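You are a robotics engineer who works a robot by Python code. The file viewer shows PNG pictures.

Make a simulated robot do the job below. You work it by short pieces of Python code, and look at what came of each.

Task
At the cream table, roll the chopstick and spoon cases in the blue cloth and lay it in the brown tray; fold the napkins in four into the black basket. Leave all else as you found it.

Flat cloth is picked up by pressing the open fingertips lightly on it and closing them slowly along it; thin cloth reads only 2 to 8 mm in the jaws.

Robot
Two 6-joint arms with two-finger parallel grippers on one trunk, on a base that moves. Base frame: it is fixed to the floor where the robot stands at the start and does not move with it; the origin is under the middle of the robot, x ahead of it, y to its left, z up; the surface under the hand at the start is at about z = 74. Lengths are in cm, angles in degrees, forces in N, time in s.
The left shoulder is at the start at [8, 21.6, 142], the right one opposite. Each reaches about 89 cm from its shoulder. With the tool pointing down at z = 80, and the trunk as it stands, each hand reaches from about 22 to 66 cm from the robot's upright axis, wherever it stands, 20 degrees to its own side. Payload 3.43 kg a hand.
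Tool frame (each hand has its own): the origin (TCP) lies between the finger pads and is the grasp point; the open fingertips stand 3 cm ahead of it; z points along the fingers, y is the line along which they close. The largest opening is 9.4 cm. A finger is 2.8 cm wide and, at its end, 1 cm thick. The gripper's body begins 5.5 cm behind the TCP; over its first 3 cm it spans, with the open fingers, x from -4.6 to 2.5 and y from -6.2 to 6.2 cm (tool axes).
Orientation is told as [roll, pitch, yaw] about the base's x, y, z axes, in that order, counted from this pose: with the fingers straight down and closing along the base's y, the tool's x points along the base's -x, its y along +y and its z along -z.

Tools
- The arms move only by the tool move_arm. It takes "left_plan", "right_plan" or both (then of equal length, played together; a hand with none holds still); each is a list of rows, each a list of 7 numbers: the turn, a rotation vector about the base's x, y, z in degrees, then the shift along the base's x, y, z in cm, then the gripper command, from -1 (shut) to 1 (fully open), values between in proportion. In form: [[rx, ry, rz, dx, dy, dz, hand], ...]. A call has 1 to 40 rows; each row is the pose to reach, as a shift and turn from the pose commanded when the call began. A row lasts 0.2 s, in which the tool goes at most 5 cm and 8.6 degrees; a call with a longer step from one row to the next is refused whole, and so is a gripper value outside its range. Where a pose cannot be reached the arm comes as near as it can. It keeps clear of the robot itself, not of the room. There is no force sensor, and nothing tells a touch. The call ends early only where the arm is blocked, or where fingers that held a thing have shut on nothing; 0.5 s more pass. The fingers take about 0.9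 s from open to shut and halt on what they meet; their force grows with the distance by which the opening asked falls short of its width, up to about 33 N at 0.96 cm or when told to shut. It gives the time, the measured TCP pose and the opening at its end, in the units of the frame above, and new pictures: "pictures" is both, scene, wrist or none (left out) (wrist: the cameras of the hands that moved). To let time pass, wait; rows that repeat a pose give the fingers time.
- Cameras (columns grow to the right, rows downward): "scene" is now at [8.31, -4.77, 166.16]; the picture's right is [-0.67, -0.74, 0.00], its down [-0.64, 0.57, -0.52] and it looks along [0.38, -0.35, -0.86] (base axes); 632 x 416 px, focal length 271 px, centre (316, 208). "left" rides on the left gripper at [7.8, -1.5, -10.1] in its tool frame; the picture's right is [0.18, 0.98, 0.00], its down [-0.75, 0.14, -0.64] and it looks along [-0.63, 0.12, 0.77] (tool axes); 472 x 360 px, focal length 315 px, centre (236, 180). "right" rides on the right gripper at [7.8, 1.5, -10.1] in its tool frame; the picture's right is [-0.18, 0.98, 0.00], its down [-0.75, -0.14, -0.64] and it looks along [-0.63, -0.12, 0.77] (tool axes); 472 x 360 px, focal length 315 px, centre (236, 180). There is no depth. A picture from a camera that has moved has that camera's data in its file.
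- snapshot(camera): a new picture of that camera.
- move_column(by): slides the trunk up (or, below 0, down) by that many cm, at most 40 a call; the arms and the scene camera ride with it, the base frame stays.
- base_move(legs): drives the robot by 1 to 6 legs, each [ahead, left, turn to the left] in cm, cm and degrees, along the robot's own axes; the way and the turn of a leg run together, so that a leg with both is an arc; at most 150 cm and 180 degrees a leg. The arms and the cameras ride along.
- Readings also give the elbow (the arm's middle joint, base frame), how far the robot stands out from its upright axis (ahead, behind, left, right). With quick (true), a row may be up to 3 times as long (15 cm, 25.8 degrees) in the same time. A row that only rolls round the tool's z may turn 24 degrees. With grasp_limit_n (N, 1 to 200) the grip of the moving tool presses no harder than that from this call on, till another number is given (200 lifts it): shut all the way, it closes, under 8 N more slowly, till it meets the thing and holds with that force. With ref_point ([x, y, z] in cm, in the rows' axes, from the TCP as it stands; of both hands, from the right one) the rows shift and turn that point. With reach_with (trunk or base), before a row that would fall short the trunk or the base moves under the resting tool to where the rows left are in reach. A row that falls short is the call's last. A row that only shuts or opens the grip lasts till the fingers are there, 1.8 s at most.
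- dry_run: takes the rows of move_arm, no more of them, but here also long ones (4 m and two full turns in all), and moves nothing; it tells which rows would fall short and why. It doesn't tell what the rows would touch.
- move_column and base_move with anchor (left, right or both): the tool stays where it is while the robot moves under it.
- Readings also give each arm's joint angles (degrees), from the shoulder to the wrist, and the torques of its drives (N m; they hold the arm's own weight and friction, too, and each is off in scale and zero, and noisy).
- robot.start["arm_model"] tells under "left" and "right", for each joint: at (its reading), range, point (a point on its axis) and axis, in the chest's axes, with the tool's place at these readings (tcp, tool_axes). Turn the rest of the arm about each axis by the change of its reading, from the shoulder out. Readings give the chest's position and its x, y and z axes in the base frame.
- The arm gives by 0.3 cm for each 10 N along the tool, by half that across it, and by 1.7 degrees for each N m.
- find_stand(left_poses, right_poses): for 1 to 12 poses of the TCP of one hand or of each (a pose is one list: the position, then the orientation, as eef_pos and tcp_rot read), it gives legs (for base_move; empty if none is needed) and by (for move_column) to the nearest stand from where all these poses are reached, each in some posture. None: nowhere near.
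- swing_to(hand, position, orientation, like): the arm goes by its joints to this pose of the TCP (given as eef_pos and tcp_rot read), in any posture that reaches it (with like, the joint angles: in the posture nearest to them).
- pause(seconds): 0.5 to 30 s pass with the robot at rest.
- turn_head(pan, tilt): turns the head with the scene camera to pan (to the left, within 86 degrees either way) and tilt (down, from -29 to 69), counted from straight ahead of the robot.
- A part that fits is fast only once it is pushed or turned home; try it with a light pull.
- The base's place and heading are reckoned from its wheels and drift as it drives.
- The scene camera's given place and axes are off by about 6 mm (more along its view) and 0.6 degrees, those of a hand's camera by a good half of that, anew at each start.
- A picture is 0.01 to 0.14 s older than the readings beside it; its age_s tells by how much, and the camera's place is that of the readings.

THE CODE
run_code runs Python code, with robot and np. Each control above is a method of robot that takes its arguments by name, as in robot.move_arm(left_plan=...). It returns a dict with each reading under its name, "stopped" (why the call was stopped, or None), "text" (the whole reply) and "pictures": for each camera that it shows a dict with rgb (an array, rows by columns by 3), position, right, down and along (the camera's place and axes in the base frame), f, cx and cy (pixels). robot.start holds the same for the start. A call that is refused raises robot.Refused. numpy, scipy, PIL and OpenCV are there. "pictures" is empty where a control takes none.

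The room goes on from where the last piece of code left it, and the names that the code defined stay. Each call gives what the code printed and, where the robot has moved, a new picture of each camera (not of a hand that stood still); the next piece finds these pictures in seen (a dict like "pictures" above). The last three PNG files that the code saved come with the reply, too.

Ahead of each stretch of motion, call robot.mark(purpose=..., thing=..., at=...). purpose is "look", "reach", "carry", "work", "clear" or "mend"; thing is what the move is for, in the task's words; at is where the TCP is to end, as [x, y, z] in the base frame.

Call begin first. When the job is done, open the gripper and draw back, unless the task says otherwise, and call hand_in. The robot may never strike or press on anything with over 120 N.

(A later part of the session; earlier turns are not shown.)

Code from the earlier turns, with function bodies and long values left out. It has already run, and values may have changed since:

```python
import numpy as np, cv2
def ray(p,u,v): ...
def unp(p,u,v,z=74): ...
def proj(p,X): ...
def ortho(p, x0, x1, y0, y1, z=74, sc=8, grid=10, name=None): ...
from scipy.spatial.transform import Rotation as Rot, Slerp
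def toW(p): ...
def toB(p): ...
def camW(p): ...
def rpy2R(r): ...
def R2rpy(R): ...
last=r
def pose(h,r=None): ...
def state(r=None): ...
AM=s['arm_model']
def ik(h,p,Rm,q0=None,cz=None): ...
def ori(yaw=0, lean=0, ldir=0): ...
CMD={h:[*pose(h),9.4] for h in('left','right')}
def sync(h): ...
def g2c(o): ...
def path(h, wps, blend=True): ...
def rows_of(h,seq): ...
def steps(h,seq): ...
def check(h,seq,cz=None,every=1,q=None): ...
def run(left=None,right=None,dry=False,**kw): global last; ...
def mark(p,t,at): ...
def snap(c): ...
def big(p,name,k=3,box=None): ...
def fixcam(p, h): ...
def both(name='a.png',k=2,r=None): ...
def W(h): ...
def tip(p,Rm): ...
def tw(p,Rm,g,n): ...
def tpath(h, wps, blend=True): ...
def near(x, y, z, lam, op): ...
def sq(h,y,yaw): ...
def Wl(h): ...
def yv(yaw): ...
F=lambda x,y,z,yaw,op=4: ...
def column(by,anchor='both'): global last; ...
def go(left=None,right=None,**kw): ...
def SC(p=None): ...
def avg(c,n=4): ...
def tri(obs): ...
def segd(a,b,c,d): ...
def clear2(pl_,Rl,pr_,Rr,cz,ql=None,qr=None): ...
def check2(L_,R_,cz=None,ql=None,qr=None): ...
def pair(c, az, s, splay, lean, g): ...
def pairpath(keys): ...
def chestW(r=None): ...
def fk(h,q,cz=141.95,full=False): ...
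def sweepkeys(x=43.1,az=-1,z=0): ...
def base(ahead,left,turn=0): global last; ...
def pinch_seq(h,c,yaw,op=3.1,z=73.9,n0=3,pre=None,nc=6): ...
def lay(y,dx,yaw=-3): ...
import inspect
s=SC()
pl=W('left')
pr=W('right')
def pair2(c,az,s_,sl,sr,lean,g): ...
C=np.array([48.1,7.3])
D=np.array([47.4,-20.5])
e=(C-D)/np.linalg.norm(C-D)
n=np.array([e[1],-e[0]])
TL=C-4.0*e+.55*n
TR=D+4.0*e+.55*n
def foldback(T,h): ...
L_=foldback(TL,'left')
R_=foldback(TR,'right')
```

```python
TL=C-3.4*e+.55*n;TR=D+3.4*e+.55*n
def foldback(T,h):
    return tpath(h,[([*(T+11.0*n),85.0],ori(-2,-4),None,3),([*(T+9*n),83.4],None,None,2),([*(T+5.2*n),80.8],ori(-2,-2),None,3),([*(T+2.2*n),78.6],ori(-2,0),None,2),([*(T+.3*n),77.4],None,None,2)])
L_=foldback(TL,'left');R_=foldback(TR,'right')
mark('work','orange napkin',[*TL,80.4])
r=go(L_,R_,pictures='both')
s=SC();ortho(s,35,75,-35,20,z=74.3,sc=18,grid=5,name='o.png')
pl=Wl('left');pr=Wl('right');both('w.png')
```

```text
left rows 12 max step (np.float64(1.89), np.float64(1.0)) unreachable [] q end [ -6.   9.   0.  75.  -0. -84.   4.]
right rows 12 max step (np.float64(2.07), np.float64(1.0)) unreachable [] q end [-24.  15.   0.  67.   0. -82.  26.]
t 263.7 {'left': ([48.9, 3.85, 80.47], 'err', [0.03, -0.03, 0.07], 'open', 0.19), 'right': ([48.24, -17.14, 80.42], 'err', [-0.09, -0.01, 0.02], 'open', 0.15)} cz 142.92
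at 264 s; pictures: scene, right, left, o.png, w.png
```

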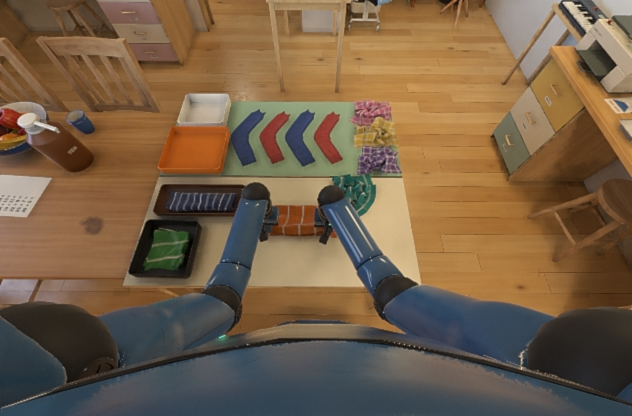

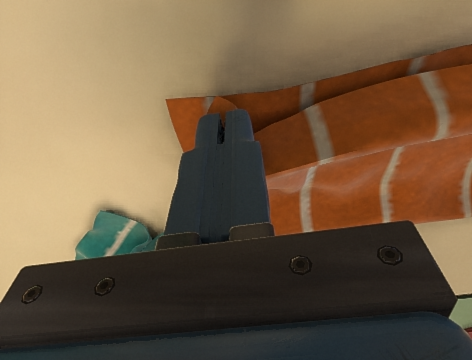

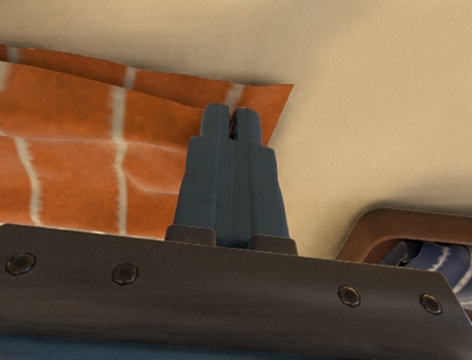

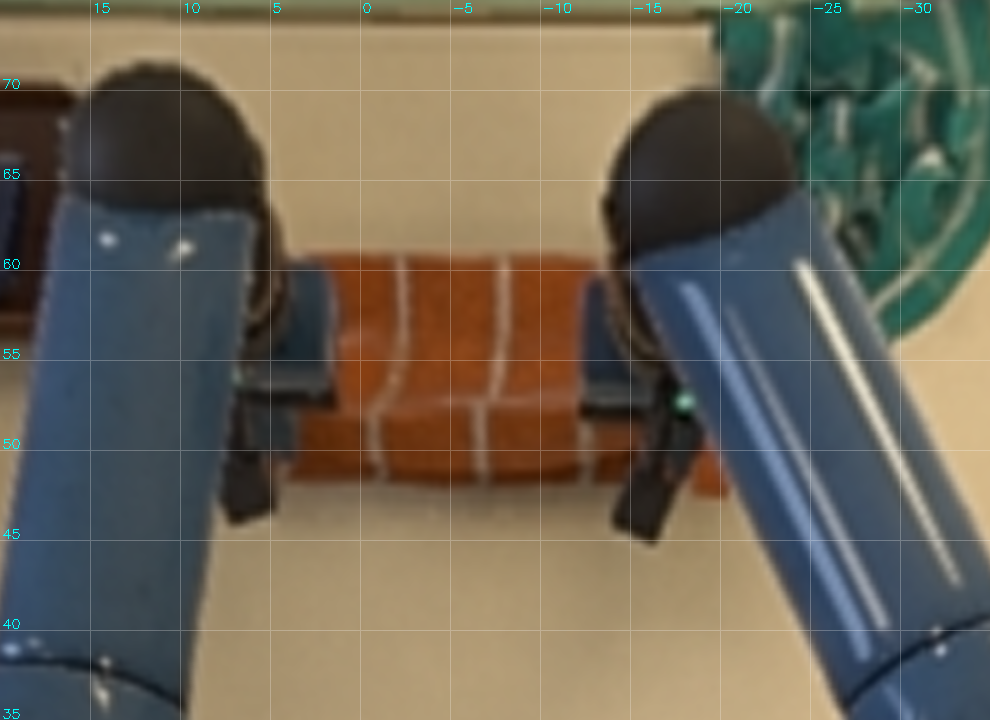

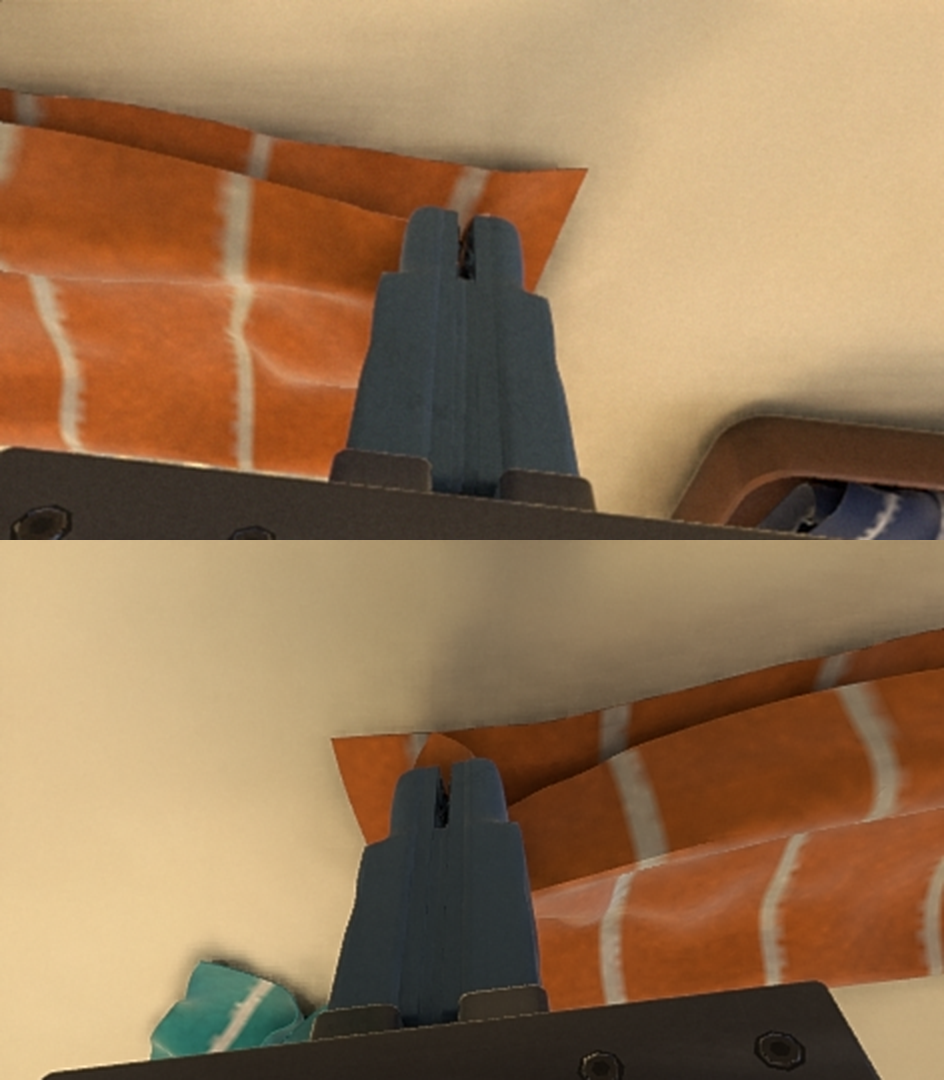

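```python
def sp(x,y,z=74.3): return (s,*proj(s,np.array([x,y,z])))
print('hem mid',tri([(pl,2,61),(pr,426,71.5)]))
print('low mid',tri([(pl,11,45),(pr,420,57.5)]))
print('ridge mid',tri([sp(52.7,-6.7),(pr,444,139)]))
print('valley/back mid',tri([(pl,20,137),(pr,399,147)]))
print('fold mid',tri([sp(60.8,-8),(pr,385,223)]))
print('C',unp(pl,294,84.5,74.3),'D',unp(pr,165.5,99,74.3))
print('R corner',unp(pr,214,96.5,76.5),unp(pr,214,96.5,77.2))
ortho(pl,40,68,-12,16,z=74.5,sc=25,grid=5,name='ol.png');ortho(pr,40,68,-28,0,z=74.5,sc=25,grid=5,name='or.png')
```

```text
hem mid (array([48.12, -7.04, 75.56]), [array([-0. ,  3.2]), array([-0.1, -3.2])])
low mid (array([47.71, -6.98, 74.65]), [array([0. , 4.4]), array([ 0. , -4.4])])
ridge mid (array([50.95, -6.86, 77.82]), [array([-0.2,  0.4]), array([-1.8,  3.2])])
valley/back mid (array([52.73, -7.67, 75.18]), [array([-0.3,  2.4]), array([-0.3, -2.4])])
fold mid (array([60.5 , -7.83, 74.62]), [array([-0.5,  0.3]), array([-2.5,  1.8])])
C [47.47346145  7.25866384 74.3       ] D [ 47.38057649 -20.20238515  74.3       ]
R corner [ 46.84652464 -17.16832433  76.5       ] [ 46.53314145 -17.04748427  77.2       ]
at 264 s; pictures: ol.png, or.png
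```

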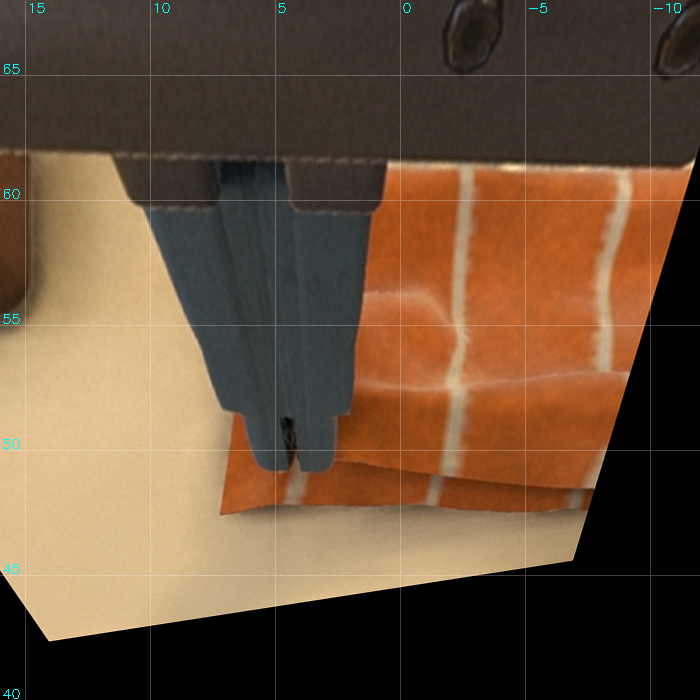

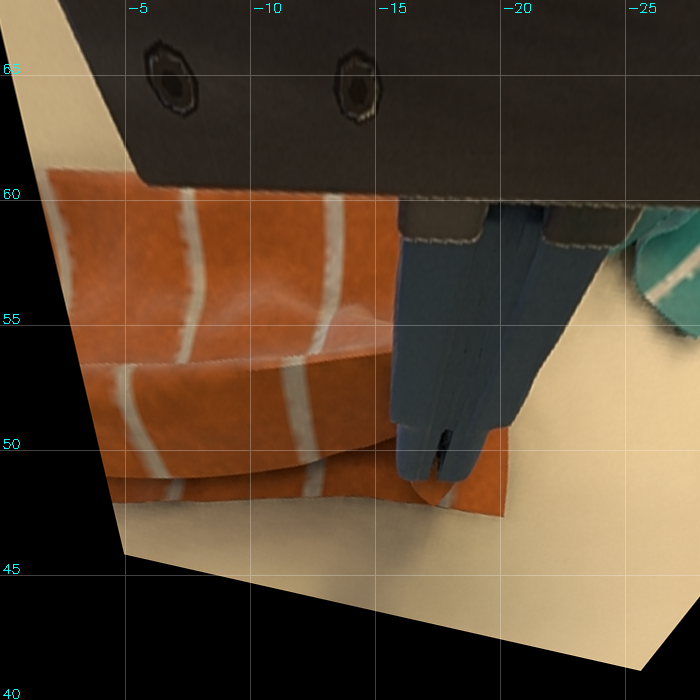

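```python
for z in (76,76.7,77.4):
    print(z,'L',np.round(unp(pl,203,109,z),1),'R',np.round(unp(pr,256,132,z),1))
print('stripe2 end',[np.round(unp(pl,119,86,z),1) for z in (75.5,76.2,77)],'stripe4 end',[np.round(unp(pr,310,106,z),1) for z in (75.5,76.2,77)])
big(pr,'a.png',6,(150,70,320,180));big(pl,'b.png',6,(150,70,320,180))
```

```text
76 L [48.8  2.6 76. ] R [ 49.5 -15.6  76. ]
76.7 L [48.4  2.6 76.7] R [ 49.1 -15.6  76.7]
77.4 L [48.   2.7 77.4] R [ 48.7 -15.5  77.4]
stripe2 end [array([48.4, -1.7, 75.5]), array([48.1, -1.4, 76.2]), array([47.7, -1.2, 77. ])] stripe4 end [array([ 48.9, -12.6,  75.5]), array([ 48.5, -12.7,  76.2]), array([ 48.1, -12.8,  77. ])]
at 264 s; pictures: a.png, b.png
```

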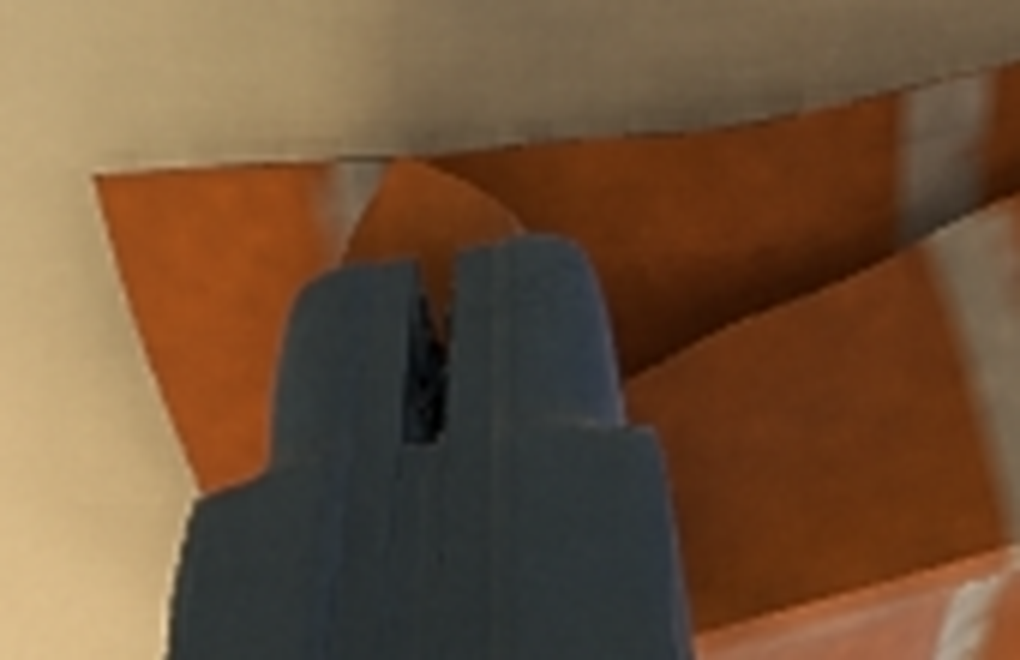

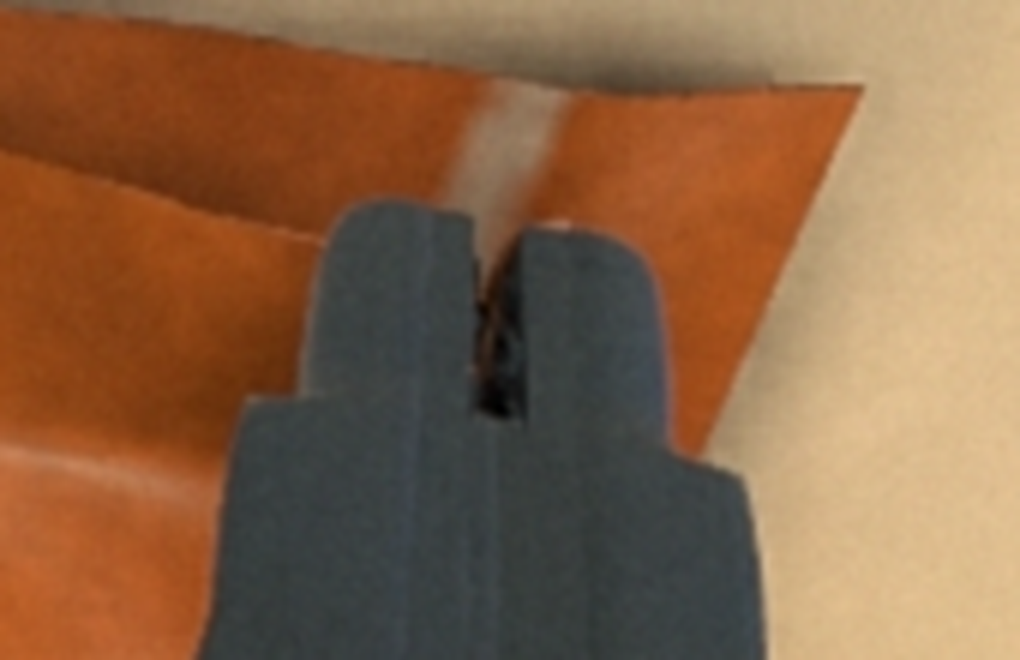

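```python
L_=tpath('left',[([47.6,3.85,76.6],None,None,2),([47.3,3.85,75.2],None,None,2)])
R_=tpath('right',[([46.5,-17.1,76.6],None,None,2),([46.2,-17.1,75.2],None,None,2)])
mark('work','orange napkin',[47.3,3.85,78.2])
r=go(L_,R_,pictures='both')
s=SC();ortho(s,35,75,-35,20,z=74.3,sc=18,grid=5,name='o.png')
pl=Wl('left');pr=Wl('right');both('w.png')
```

```text
left rows 4 max step (np.float64(0.86), np.float64(0.0)) unreachable [] q end [ -6.   8.   0.  73.  -0. -81.   4.]
right rows 4 max step (np.float64(1.23), np.float64(0.0)) unreachable [] q end [-25.  13.   0.  66.   0. -79.  27.]
t 265.0 {'left': ([47.32, 3.87, 78.28], 'err', [0.02, 0.02, 0.08], 'open', 0.19), 'right': ([46.16, -17.12, 78.3], 'err', [-0.04, -0.02, 0.1], 'open', 0.15)} cz 142.93
at 265 s; pictures: scene, right, left, o.png, w.png
```

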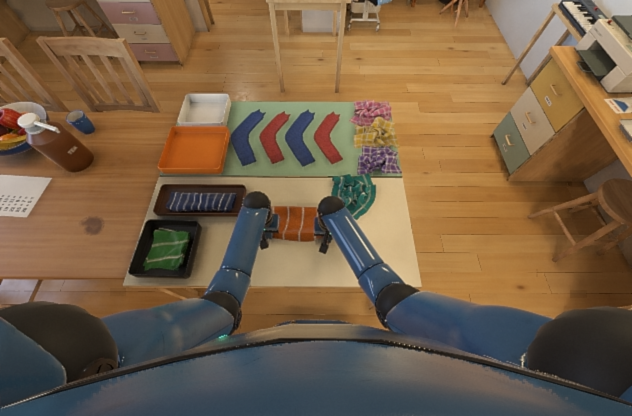

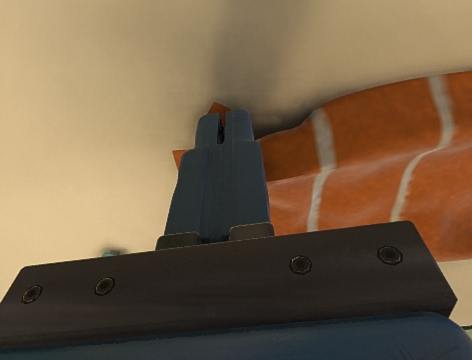

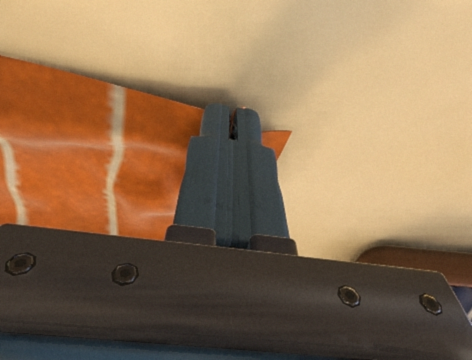

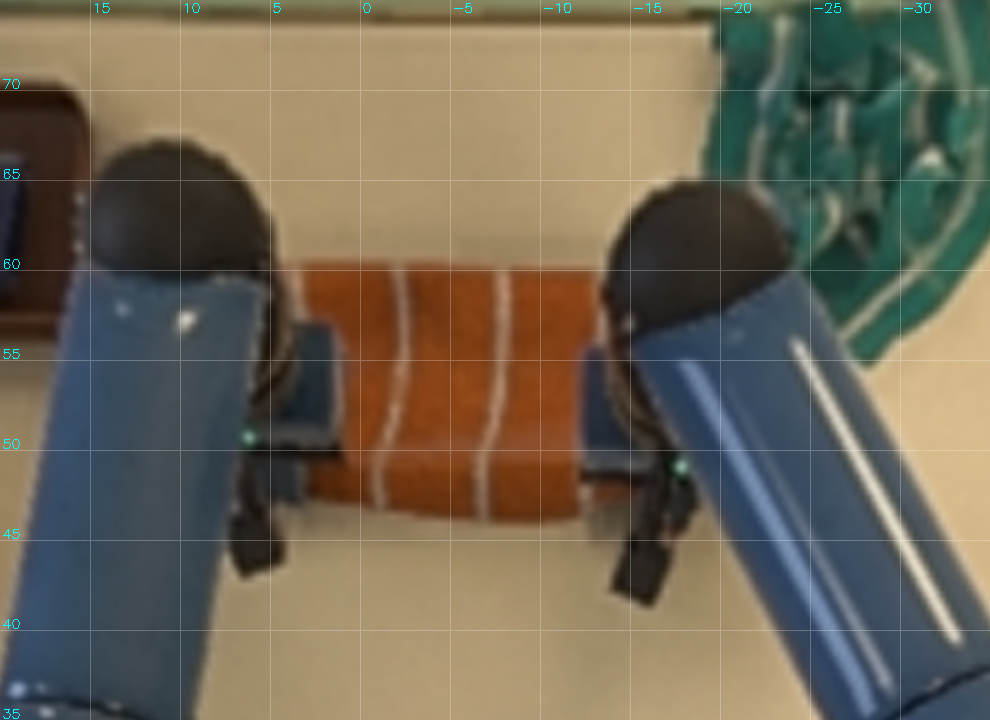

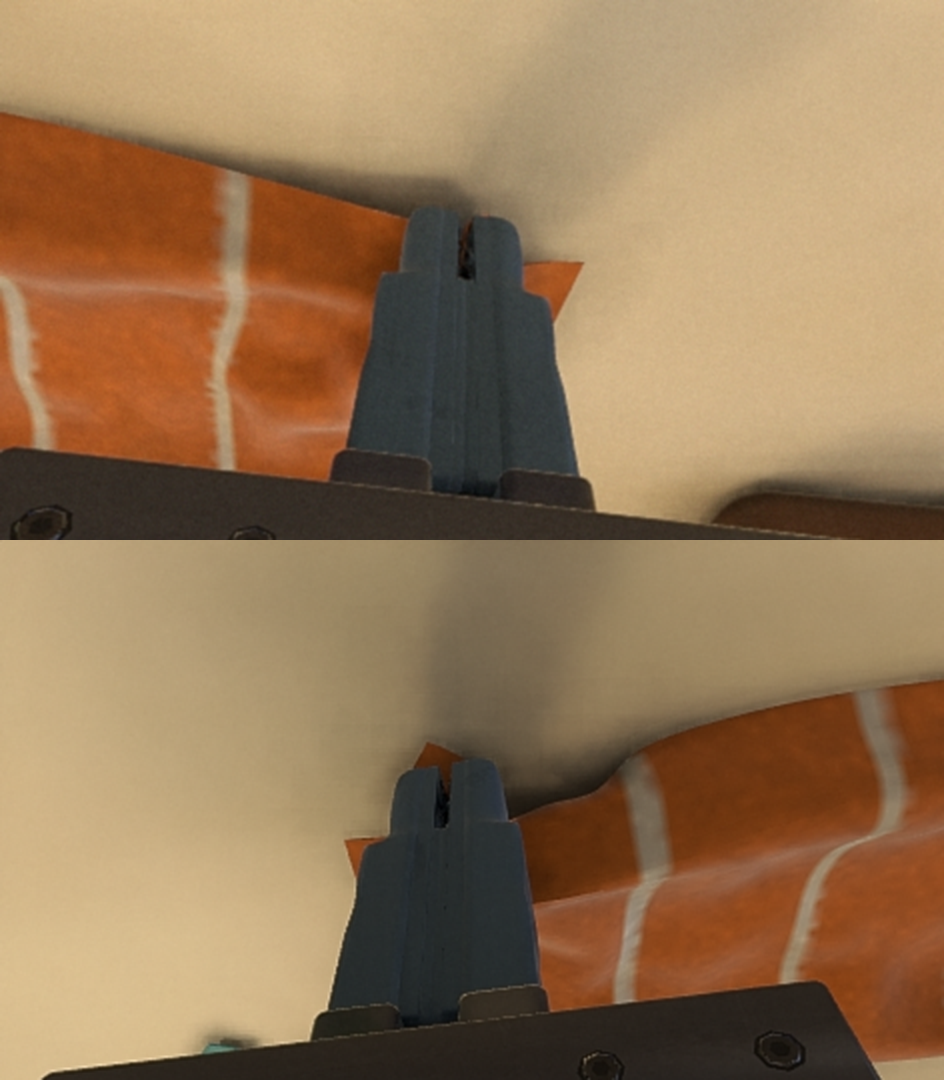

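```python
def rel(h,p,dy,up):
    return tpath(h,[([p[0],p[1],74.12],None,0.0,2),([p[0],p[1]+dy,74.08],None,3.1,5),([p[0],p[1]+dy,74.1],None,3.1,1),([p[0],p[1]+dy,76.0],None,3.1,2),up],blend=False)
L_=rel('left',(47.5,3.85),1.0,([46,8,83],ori(-5,-6),3.5,3))
R_=rel('right',(46.6,-17.1),-0.9,([48,-22,83],ori(18,0),3.5,3))
mark('clear','orange napkin',[46,8,86])
r=go(L_,R_,pictures='both')
s=SC();ortho(s,35,75,-35,20,z=74.3,sc=18,grid=5,name='o.png')
pl=Wl('left');pr=Wl('right');both('w.png')
```

```text
left rows 13 max step (np.float64(2.63), np.float64(2.2)) unreachable [] q end [  0.  -0.   0.  97.  -0. -90.  -5.]
right rows 13 max step (np.float64(2.73), np.float64(6.7)) unreachable [] q end [-18.  10.   0.  84.   0. -94.  -0.]
t 268.3 {'left': ([45.67, 8.02, 86.07], 'err', [-0.02, 0.02, 0.09], 'open', 3.46), 'right': ([47.93, -22.08, 86.09], 'err', [-0.07, -0.08, 0.09], 'open', 3.34)} cz 142.92
at 268 s; pictures: scene, right, left, o.png, w.png
```

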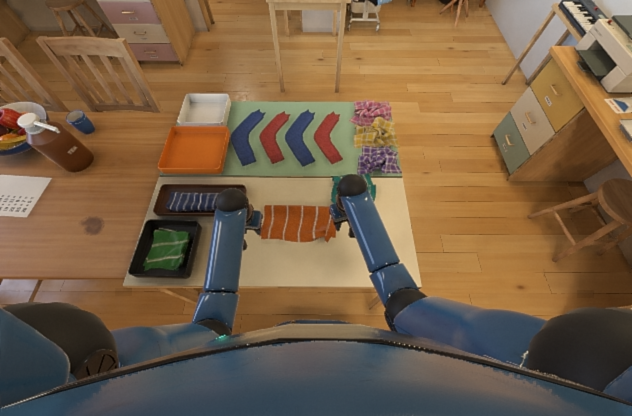

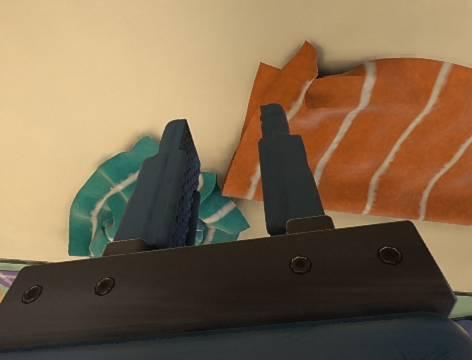

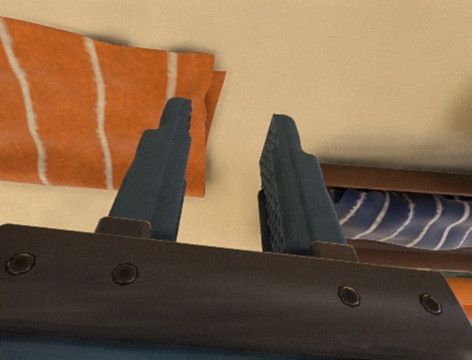

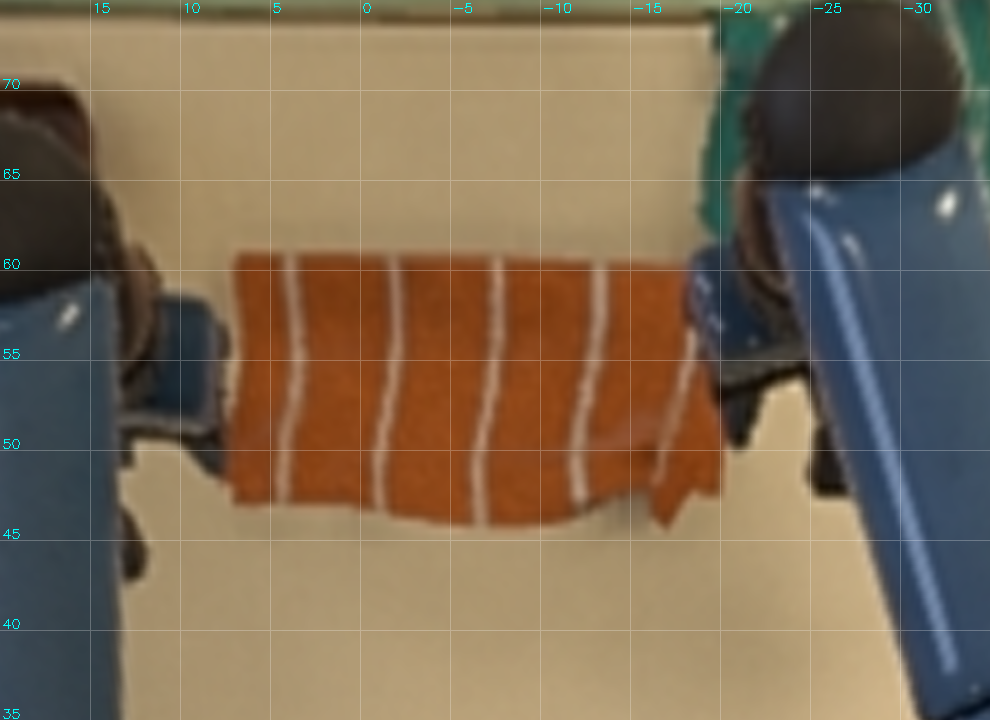

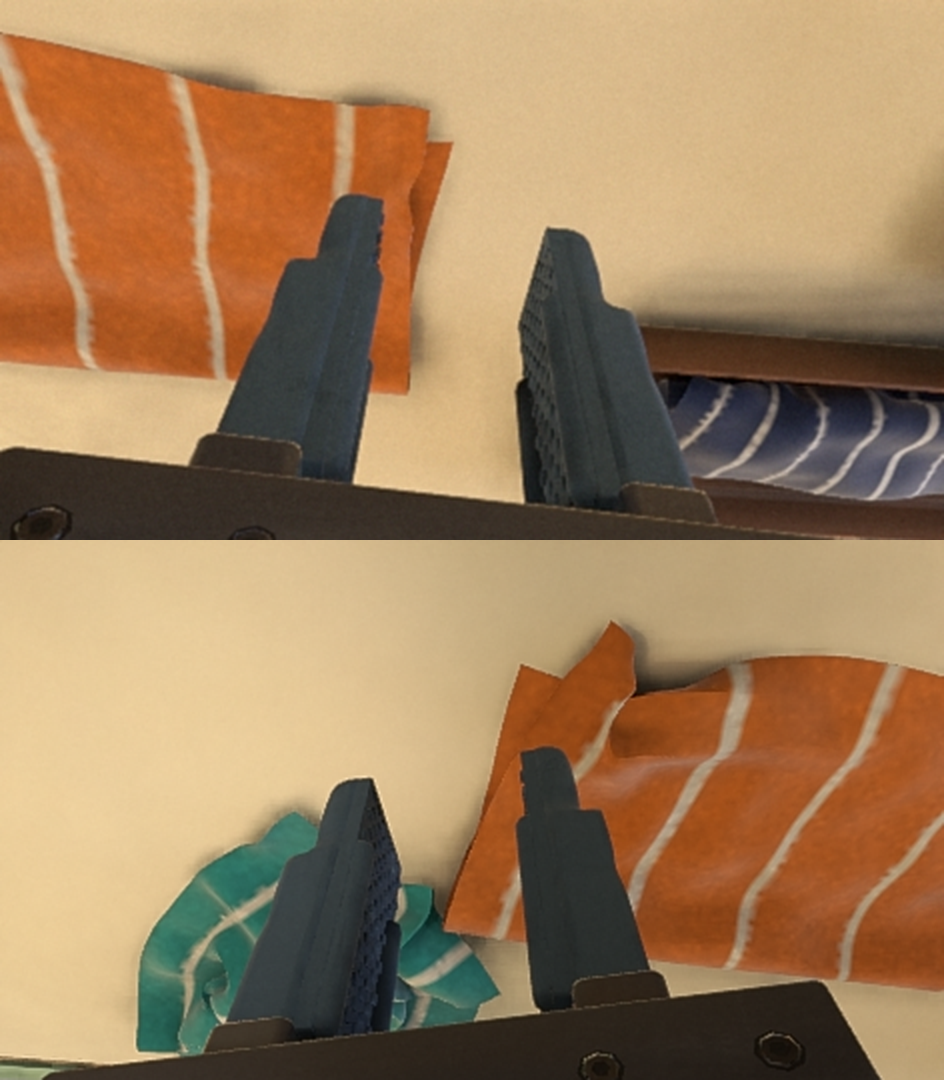

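```python
ortho(pr,40,64,-26,-2,z=74.5,sc=36,grid=2,name='or.png');ortho(pl,40,64,-12,12,z=74.5,sc=30,grid=2,name='ol.png')
big(pr,'a.png',6,(230,20,400,130))
print(tri([(pr,306,40.5),sp(45.6,-17.0)]))
```

```text
(array([ 45.68, -16.99,  74.24]), [array([-0.1, -0.7]), array([-0. , -0.1])])
at 268 s; pictures: or.png, ol.png, a.png
```

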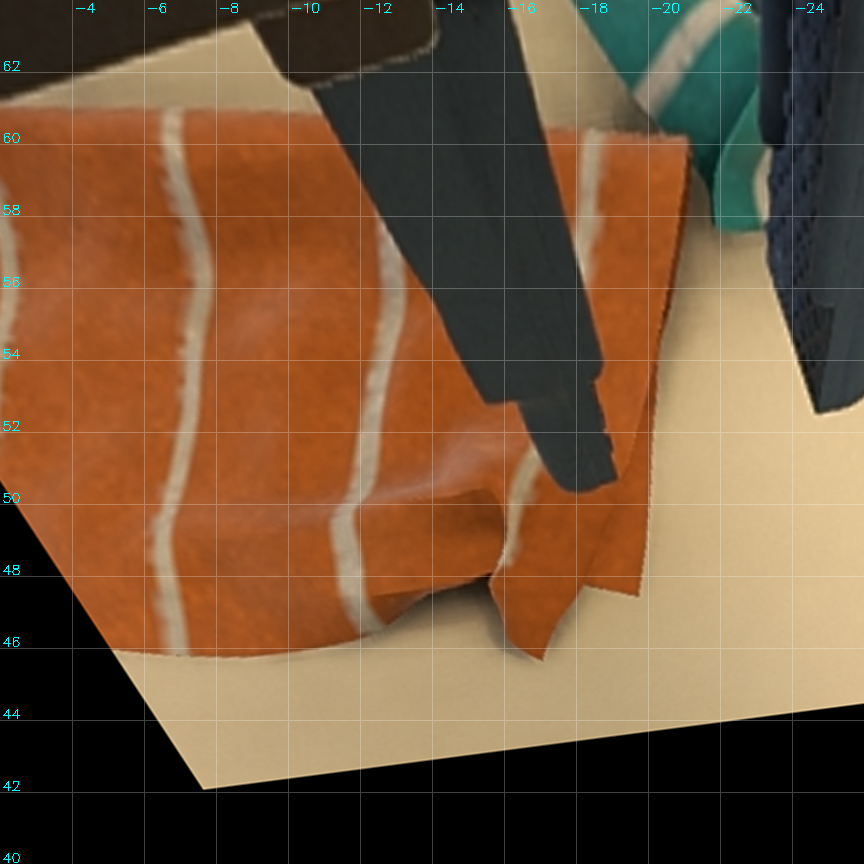

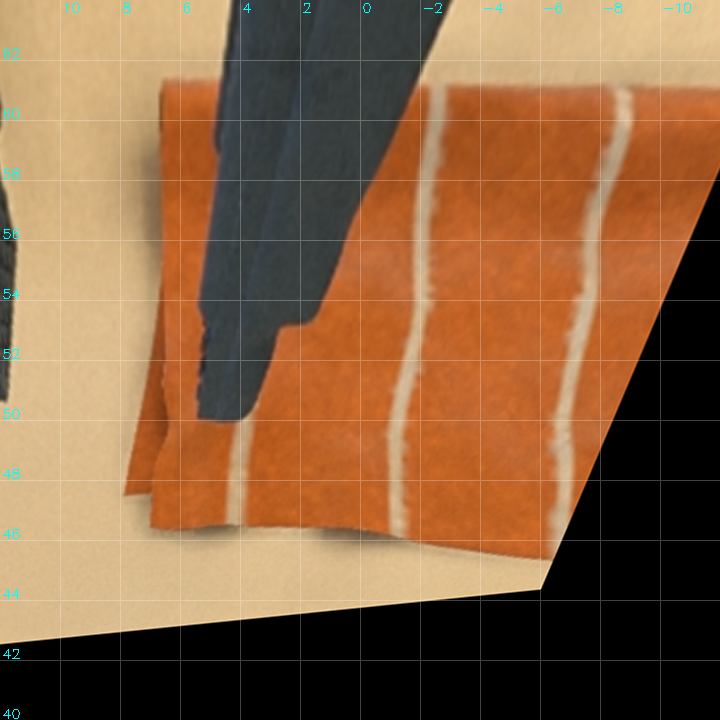

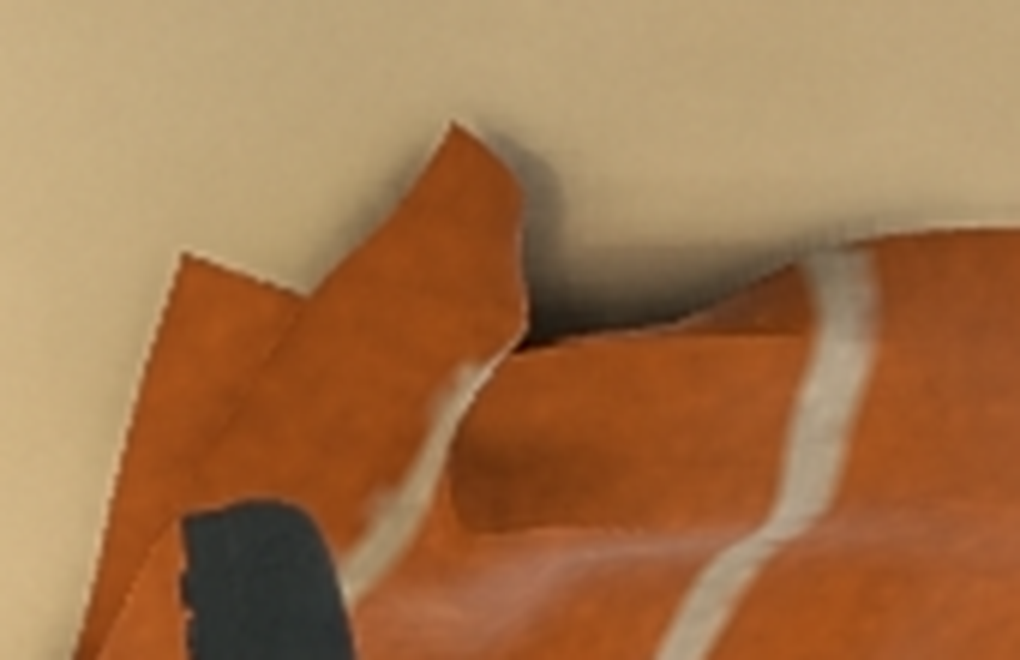

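```python
R_=tpath('right',[([45.8,-17.2,76.5],ori(10),0.0,4),([45.7,-16.9,74.0],None,0.0,2)])
keep=CMD['right'];CMD['right']=list(R_[-1])
R_+=tpath('right',[([45.7,-18.3,73.97],None,0.0,2),([45.9,-19.7,73.97],None,0.0,2),([45.9,-19.8,75.5],None,0.0,1),([47.5,-21,82],ori(32),2.5,3)],blend=False)
CMD['right']=keep
mark('mend','orange napkin',[45.9,-19.7,77])
r=go(right=R_,pictures='both')
s=SC();ortho(s,35,75,-35,20,z=74.3,sc=18,grid=5,name='o.png')
pr=Wl('right');ortho(pr,40,64,-26,-2,z=74.5,sc=36,grid=2,name='or.png')
```

```text
right rows 14 max step (np.float64(2.66), np.float64(7.3)) unreachable [] q end [-20.  10.   0.  82.   0. -92. -12.]
t 271.7 {'right': ([47.41, -21.05, 85.08], 'err', [-0.09, -0.05, 0.08], 'open', 2.51)} cz 142.92
at 272 s; pictures: scene, right, o.png, or.png
```

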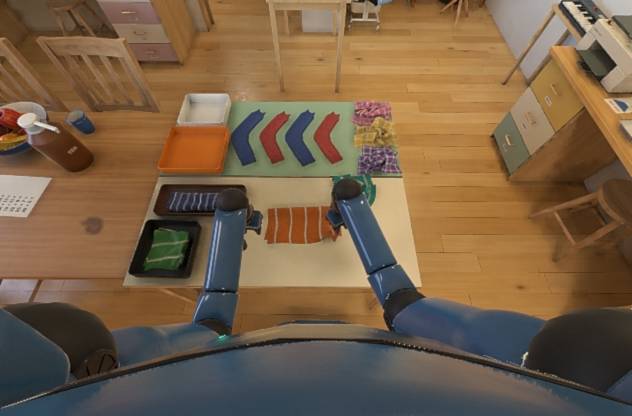

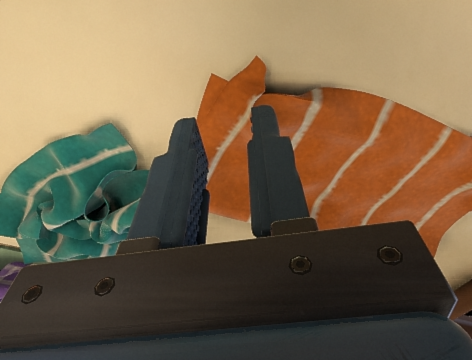

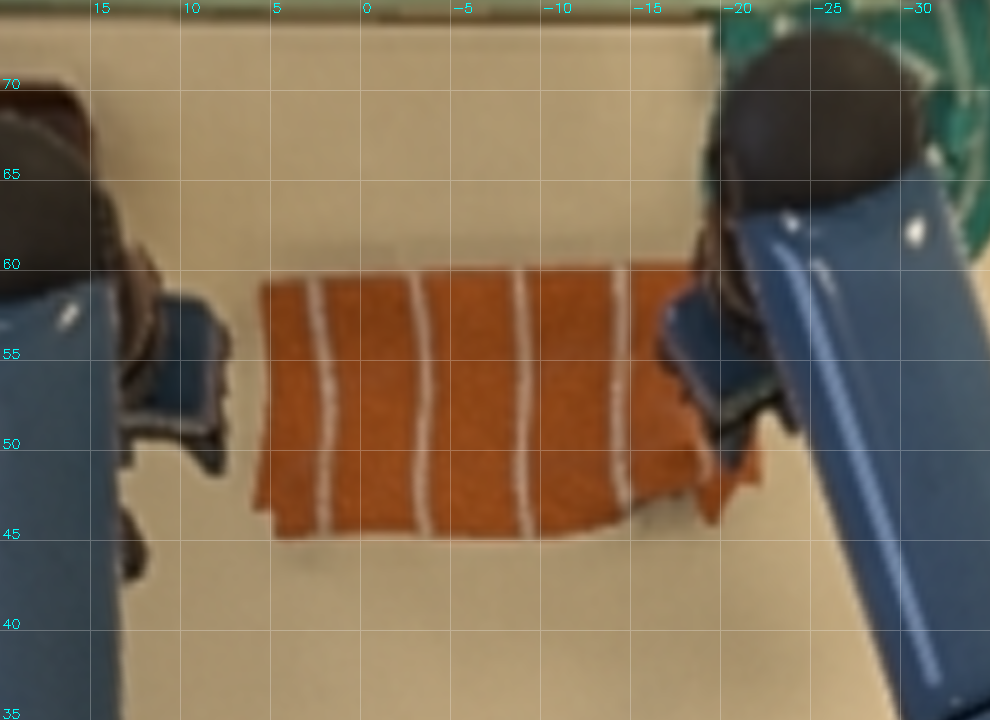

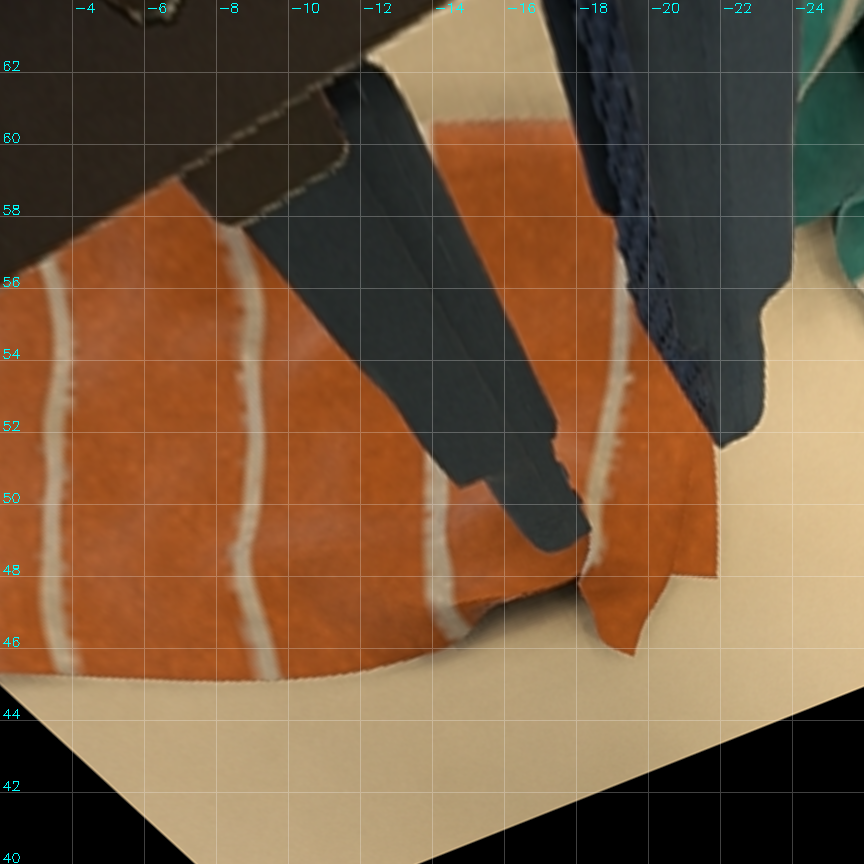

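```python
for cz in (124,127,130):
  for az in (2,-2):
   for (sl,sr) in ((14,9),(12,11)):
    a,b=pair2([53.2,-5.4,74.1],az,9.5,sl,sr,0,3.5)
    ql,el,qr,er,d=clear2(a[0],a[1],b[0],b[1],cz,[-20,20,0,90,0,-90,0],[-30,30,0,60,0,-90,-140])
    print(cz,az,sl,sr,round(el,2),round(er,2),round(d,1),np.round(ql),np.round(qr))
pl=W('left');ortho(pl,40,64,-12,12,z=74.4,sc=30,grid=2,name='ol.png')
```

```text
124 2 14 9 0.0 0.0 0.1 [ -22.    5.    0.  108.   -6. -100.   22.] [ -29.   50.    0.   36.    4.  -94. -153.]
124 2 12 11 0.0 0.0 0.3 [ -21.    6.    0.  107.   -5. -101.   22.] [ -29.   53.    0.   29.    5.  -92. -154.]
124 -2 14 9 0.0 0.0 0.9 [-21.   4.   0. 108.  -5. -99.  18.] [ -29.   49.    0.   38.    5.  -94. -149.]
124 -2 12 11 0.0 0.0 1.0 [ -20.    5.    0.  107.   -4. -101.   17.] [ -29.   52.    0.   32.    6.  -93. -150.]
127 2 14 9 0.0 0.0 1.6 [-22.   3.   0. 104.  -6. -94.  23.] [ -29.   55.    0.   20.    4.  -83. -154.]
127 2 12 11 0.0 0.47 2.0 [-21.   5.   0. 103.  -5. -96.  22.] [ -29.   58.    0.   12.    5.  -80. -154.]
127 -2 14 9 0.0 0.0 2.0 [-21.   3.   0. 104.  -4. -94.  18.] [ -29.   52.    0.   25.    5.  -85. -150.]
127 -2 12 11 0.0 0.24 2.7 [-20.   4.   0. 103.  -4. -96.  18.] [ -29.   58.    0.   12.    6.  -80. -151.]
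130 2 14 9 0.0 1.02 2.6 [-22.   3.   0.  99.  -6. -89.  23.] [ -29.   56.    0.   12.    4.  -76. -154.]
130 2 12 11 0.0 1.61 2.3 [-21.   4.   0.  98.  -5. -91.  23.] [ -29.   56.    0.   12.    5.  -77. -155.]
130 -2 14 9 0.0 0.81 3.2 [-21.   2.   0. 100.  -4. -89.  18.] [ -29.   56.    0.   12.    5.  -75. -151.]
130 -2 12 11 0.0 1.38 3.0 [-20.   4.   0.  98.  -4. -91.  18.] [ -29.   56.    0.   12.    6.  -77. -151.]
at 272 s; pictures: ol.png
```

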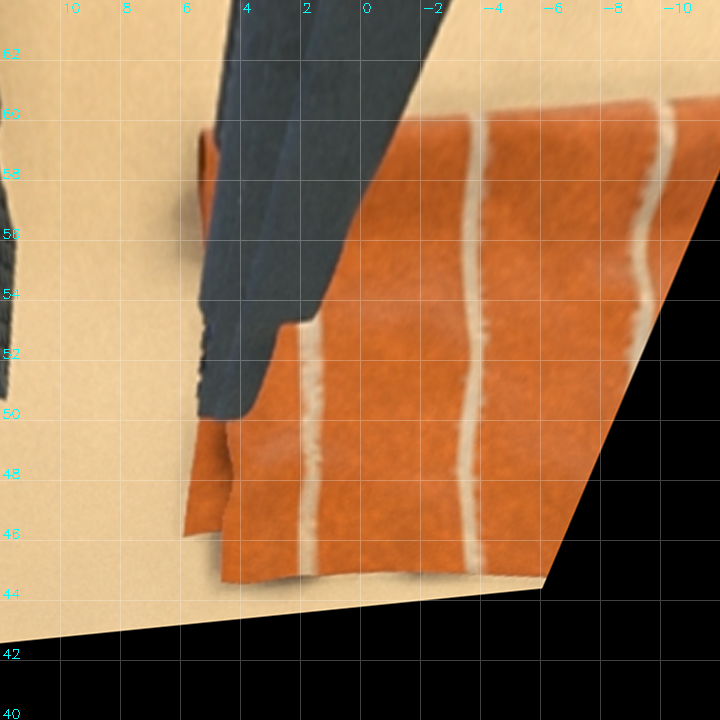

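```python
def chain(h,*parts):
    # several tpath pieces in a row: each (wps,blend)
    keep=CMD[h];out=[]
    try:
        for wps,bl in parts:
            out+=tpath(h,wps,bl);CMD[h]=list(out[-1])
    finally: CMD[h]=keep
    return out
L_=chain('left',([([48.3,-4.2,77],ori(0),0.0,5),([48.3,-4.5,74.0],None,0.0,2)],True),([(None,None,None,1),([48.2,-1.5,74.0],None,0.0,4)],False))
R_=chain('right',([([46.0,-19.5,77],ori(4),0.0,5),([45.9,-19.4,73.93],None,0.0,2)],True),([(None,None,None,1),([45.9,-19.4,73.93],None,0.0,4)],False))
check2(L_,R_)
mark('mend','orange napkin',[48.2,-1.5,77])
r=go(L_,R_,pictures='both')
s=SC();ortho(s,35,75,-35,20,z=74.3,sc=18,grid=5,name='o.png')
pl=Wl('left');pr=Wl('right');both('w.png')
```

```text
cz 142.92 ik left 0.0 8 right 0.0 6 min clearance 1.8 6 ql [-13.  12.   0.  65.  -0. -77.  14.] qr [-23.  12.   0.  65.   0. -77.  18.]
left rows 12 max step (np.float64(4.06), np.float64(1.6)) unreachable [] q end [-13.  12.   0.  65.  -0. -77.  14.]
right rows 12 max step (np.float64(1.65), np.float64(5.6)) unreachable [] q end [-23.  12.   0.  65.   0. -77.  18.]
t 274.5 {'left': ([48.2, -1.61, 77.17], 'err', [-0.0, -0.11, 0.17], 'open', 0.0), 'right': ([45.85, -19.37, 77.16], 'err', [-0.05, 0.03, 0.23], 'open', 0.0)} cz 142.93
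at 275 s; pictures: scene, right, left, o.png, w.png
```

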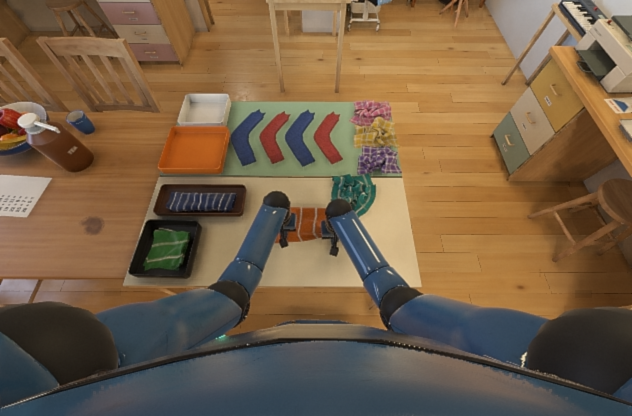

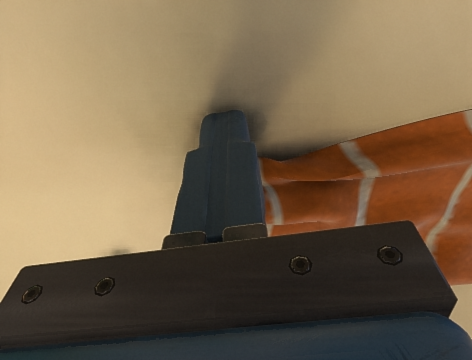

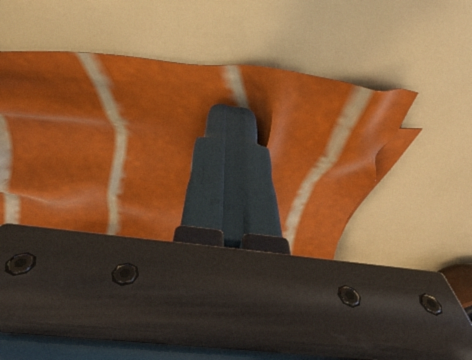

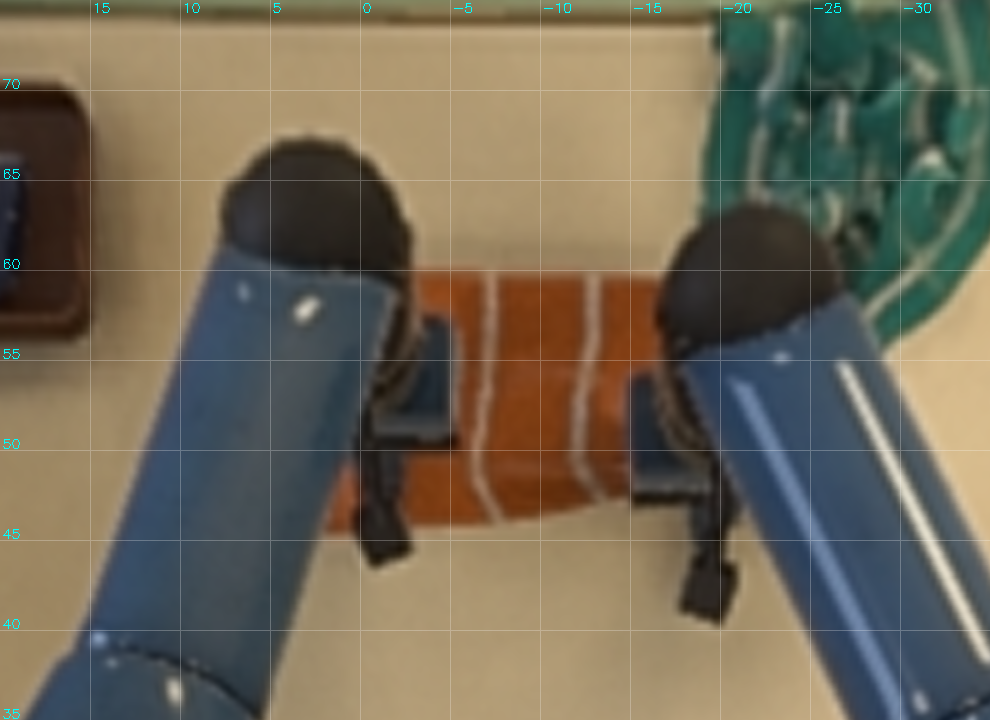

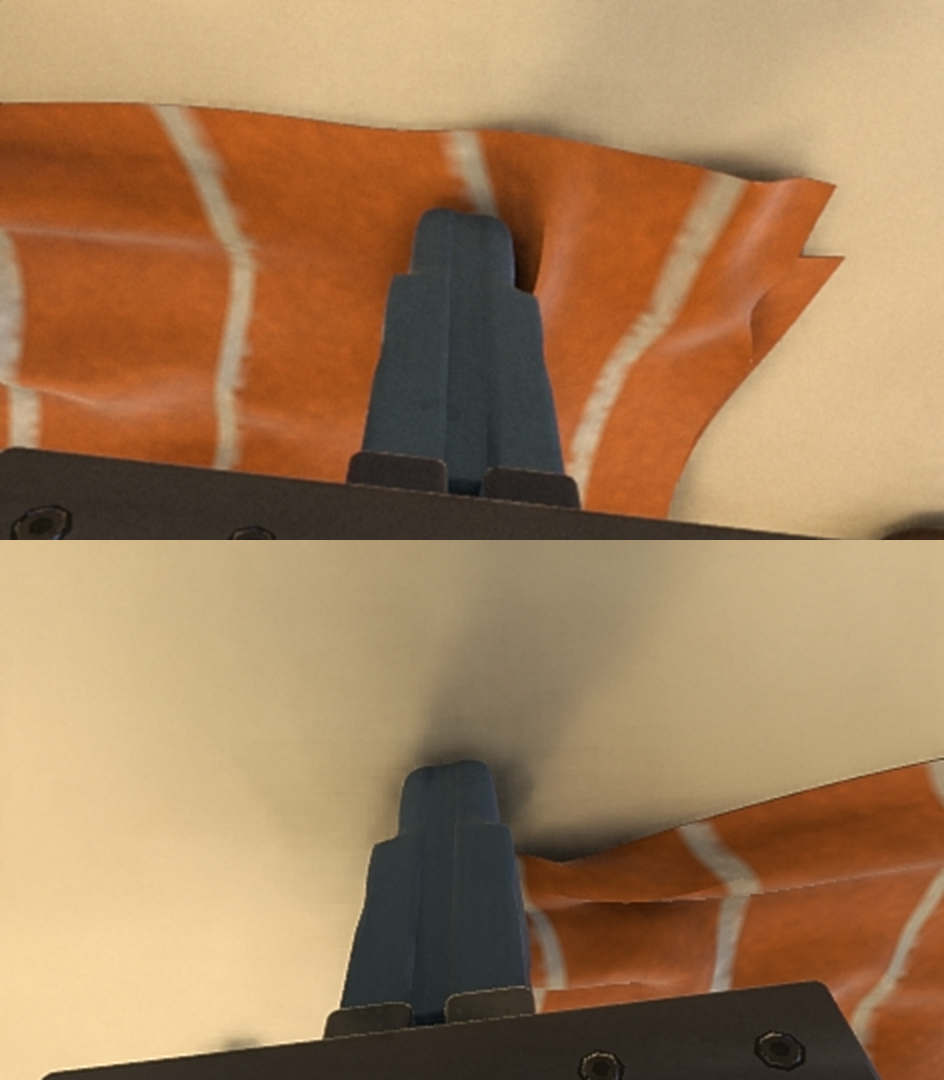

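```python
L_=chain('left',([([41.9,1.3,74.0],None,0.0,7)],True),([([41.9,1.3,75.6],None,0.0,1),([40.5,7,82],ori(-4,-8),3.5,4)],False))
R_=chain('right',([([38.7,-16.4,73.93],None,0.0,7)],True),([([38.7,-16.4,75.6],None,0.0,1),([43,-19,82],ori(36),3.5,4)],False))
check2(L_,R_)
mark('work','orange napkin',[41.9,1.3,77])
r=go(L_,R_,pictures='both')
s=SC();ortho(s,30,70,-35,20,z=74.3,sc=18,grid=5,name='o.png')
pl=Wl('left');pr=Wl('right');both('w.png');ortho(pr,34,58,-24,0,z=74.5,sc=36,grid=2,name='or.png')
```

```text
cz 142.93 ik left 0.0 11 right 0.0 5 min clearance 4.7 0 ql [ -2. -10.   0. 104.  -0. -86.  -2.] qr [-25.   5.   0.  89.   0. -94. -11.]
left rows 12 max step (np.float64(2.19), np.float64(2.2)) unreachable [] q end [ -2. -10.   0. 104.  -0. -86.  -2.]
right rows 12 max step (np.float64(2.03), np.float64(8.0)) unreachable [] q end [-25.   5.   0.  89.   0. -94. -11.]
t 277.5 {'left': ([40.02, 7.03, 84.99], 'err', [-0.06, 0.03, 0.02], 'open', 3.5), 'right': ([42.93, -19.03, 85.13], 'err', [-0.07, -0.03, 0.13], 'open', 3.5)} cz 142.92
at 277 s; pictures: scene, right, left, o.png, w.png, or.png
```

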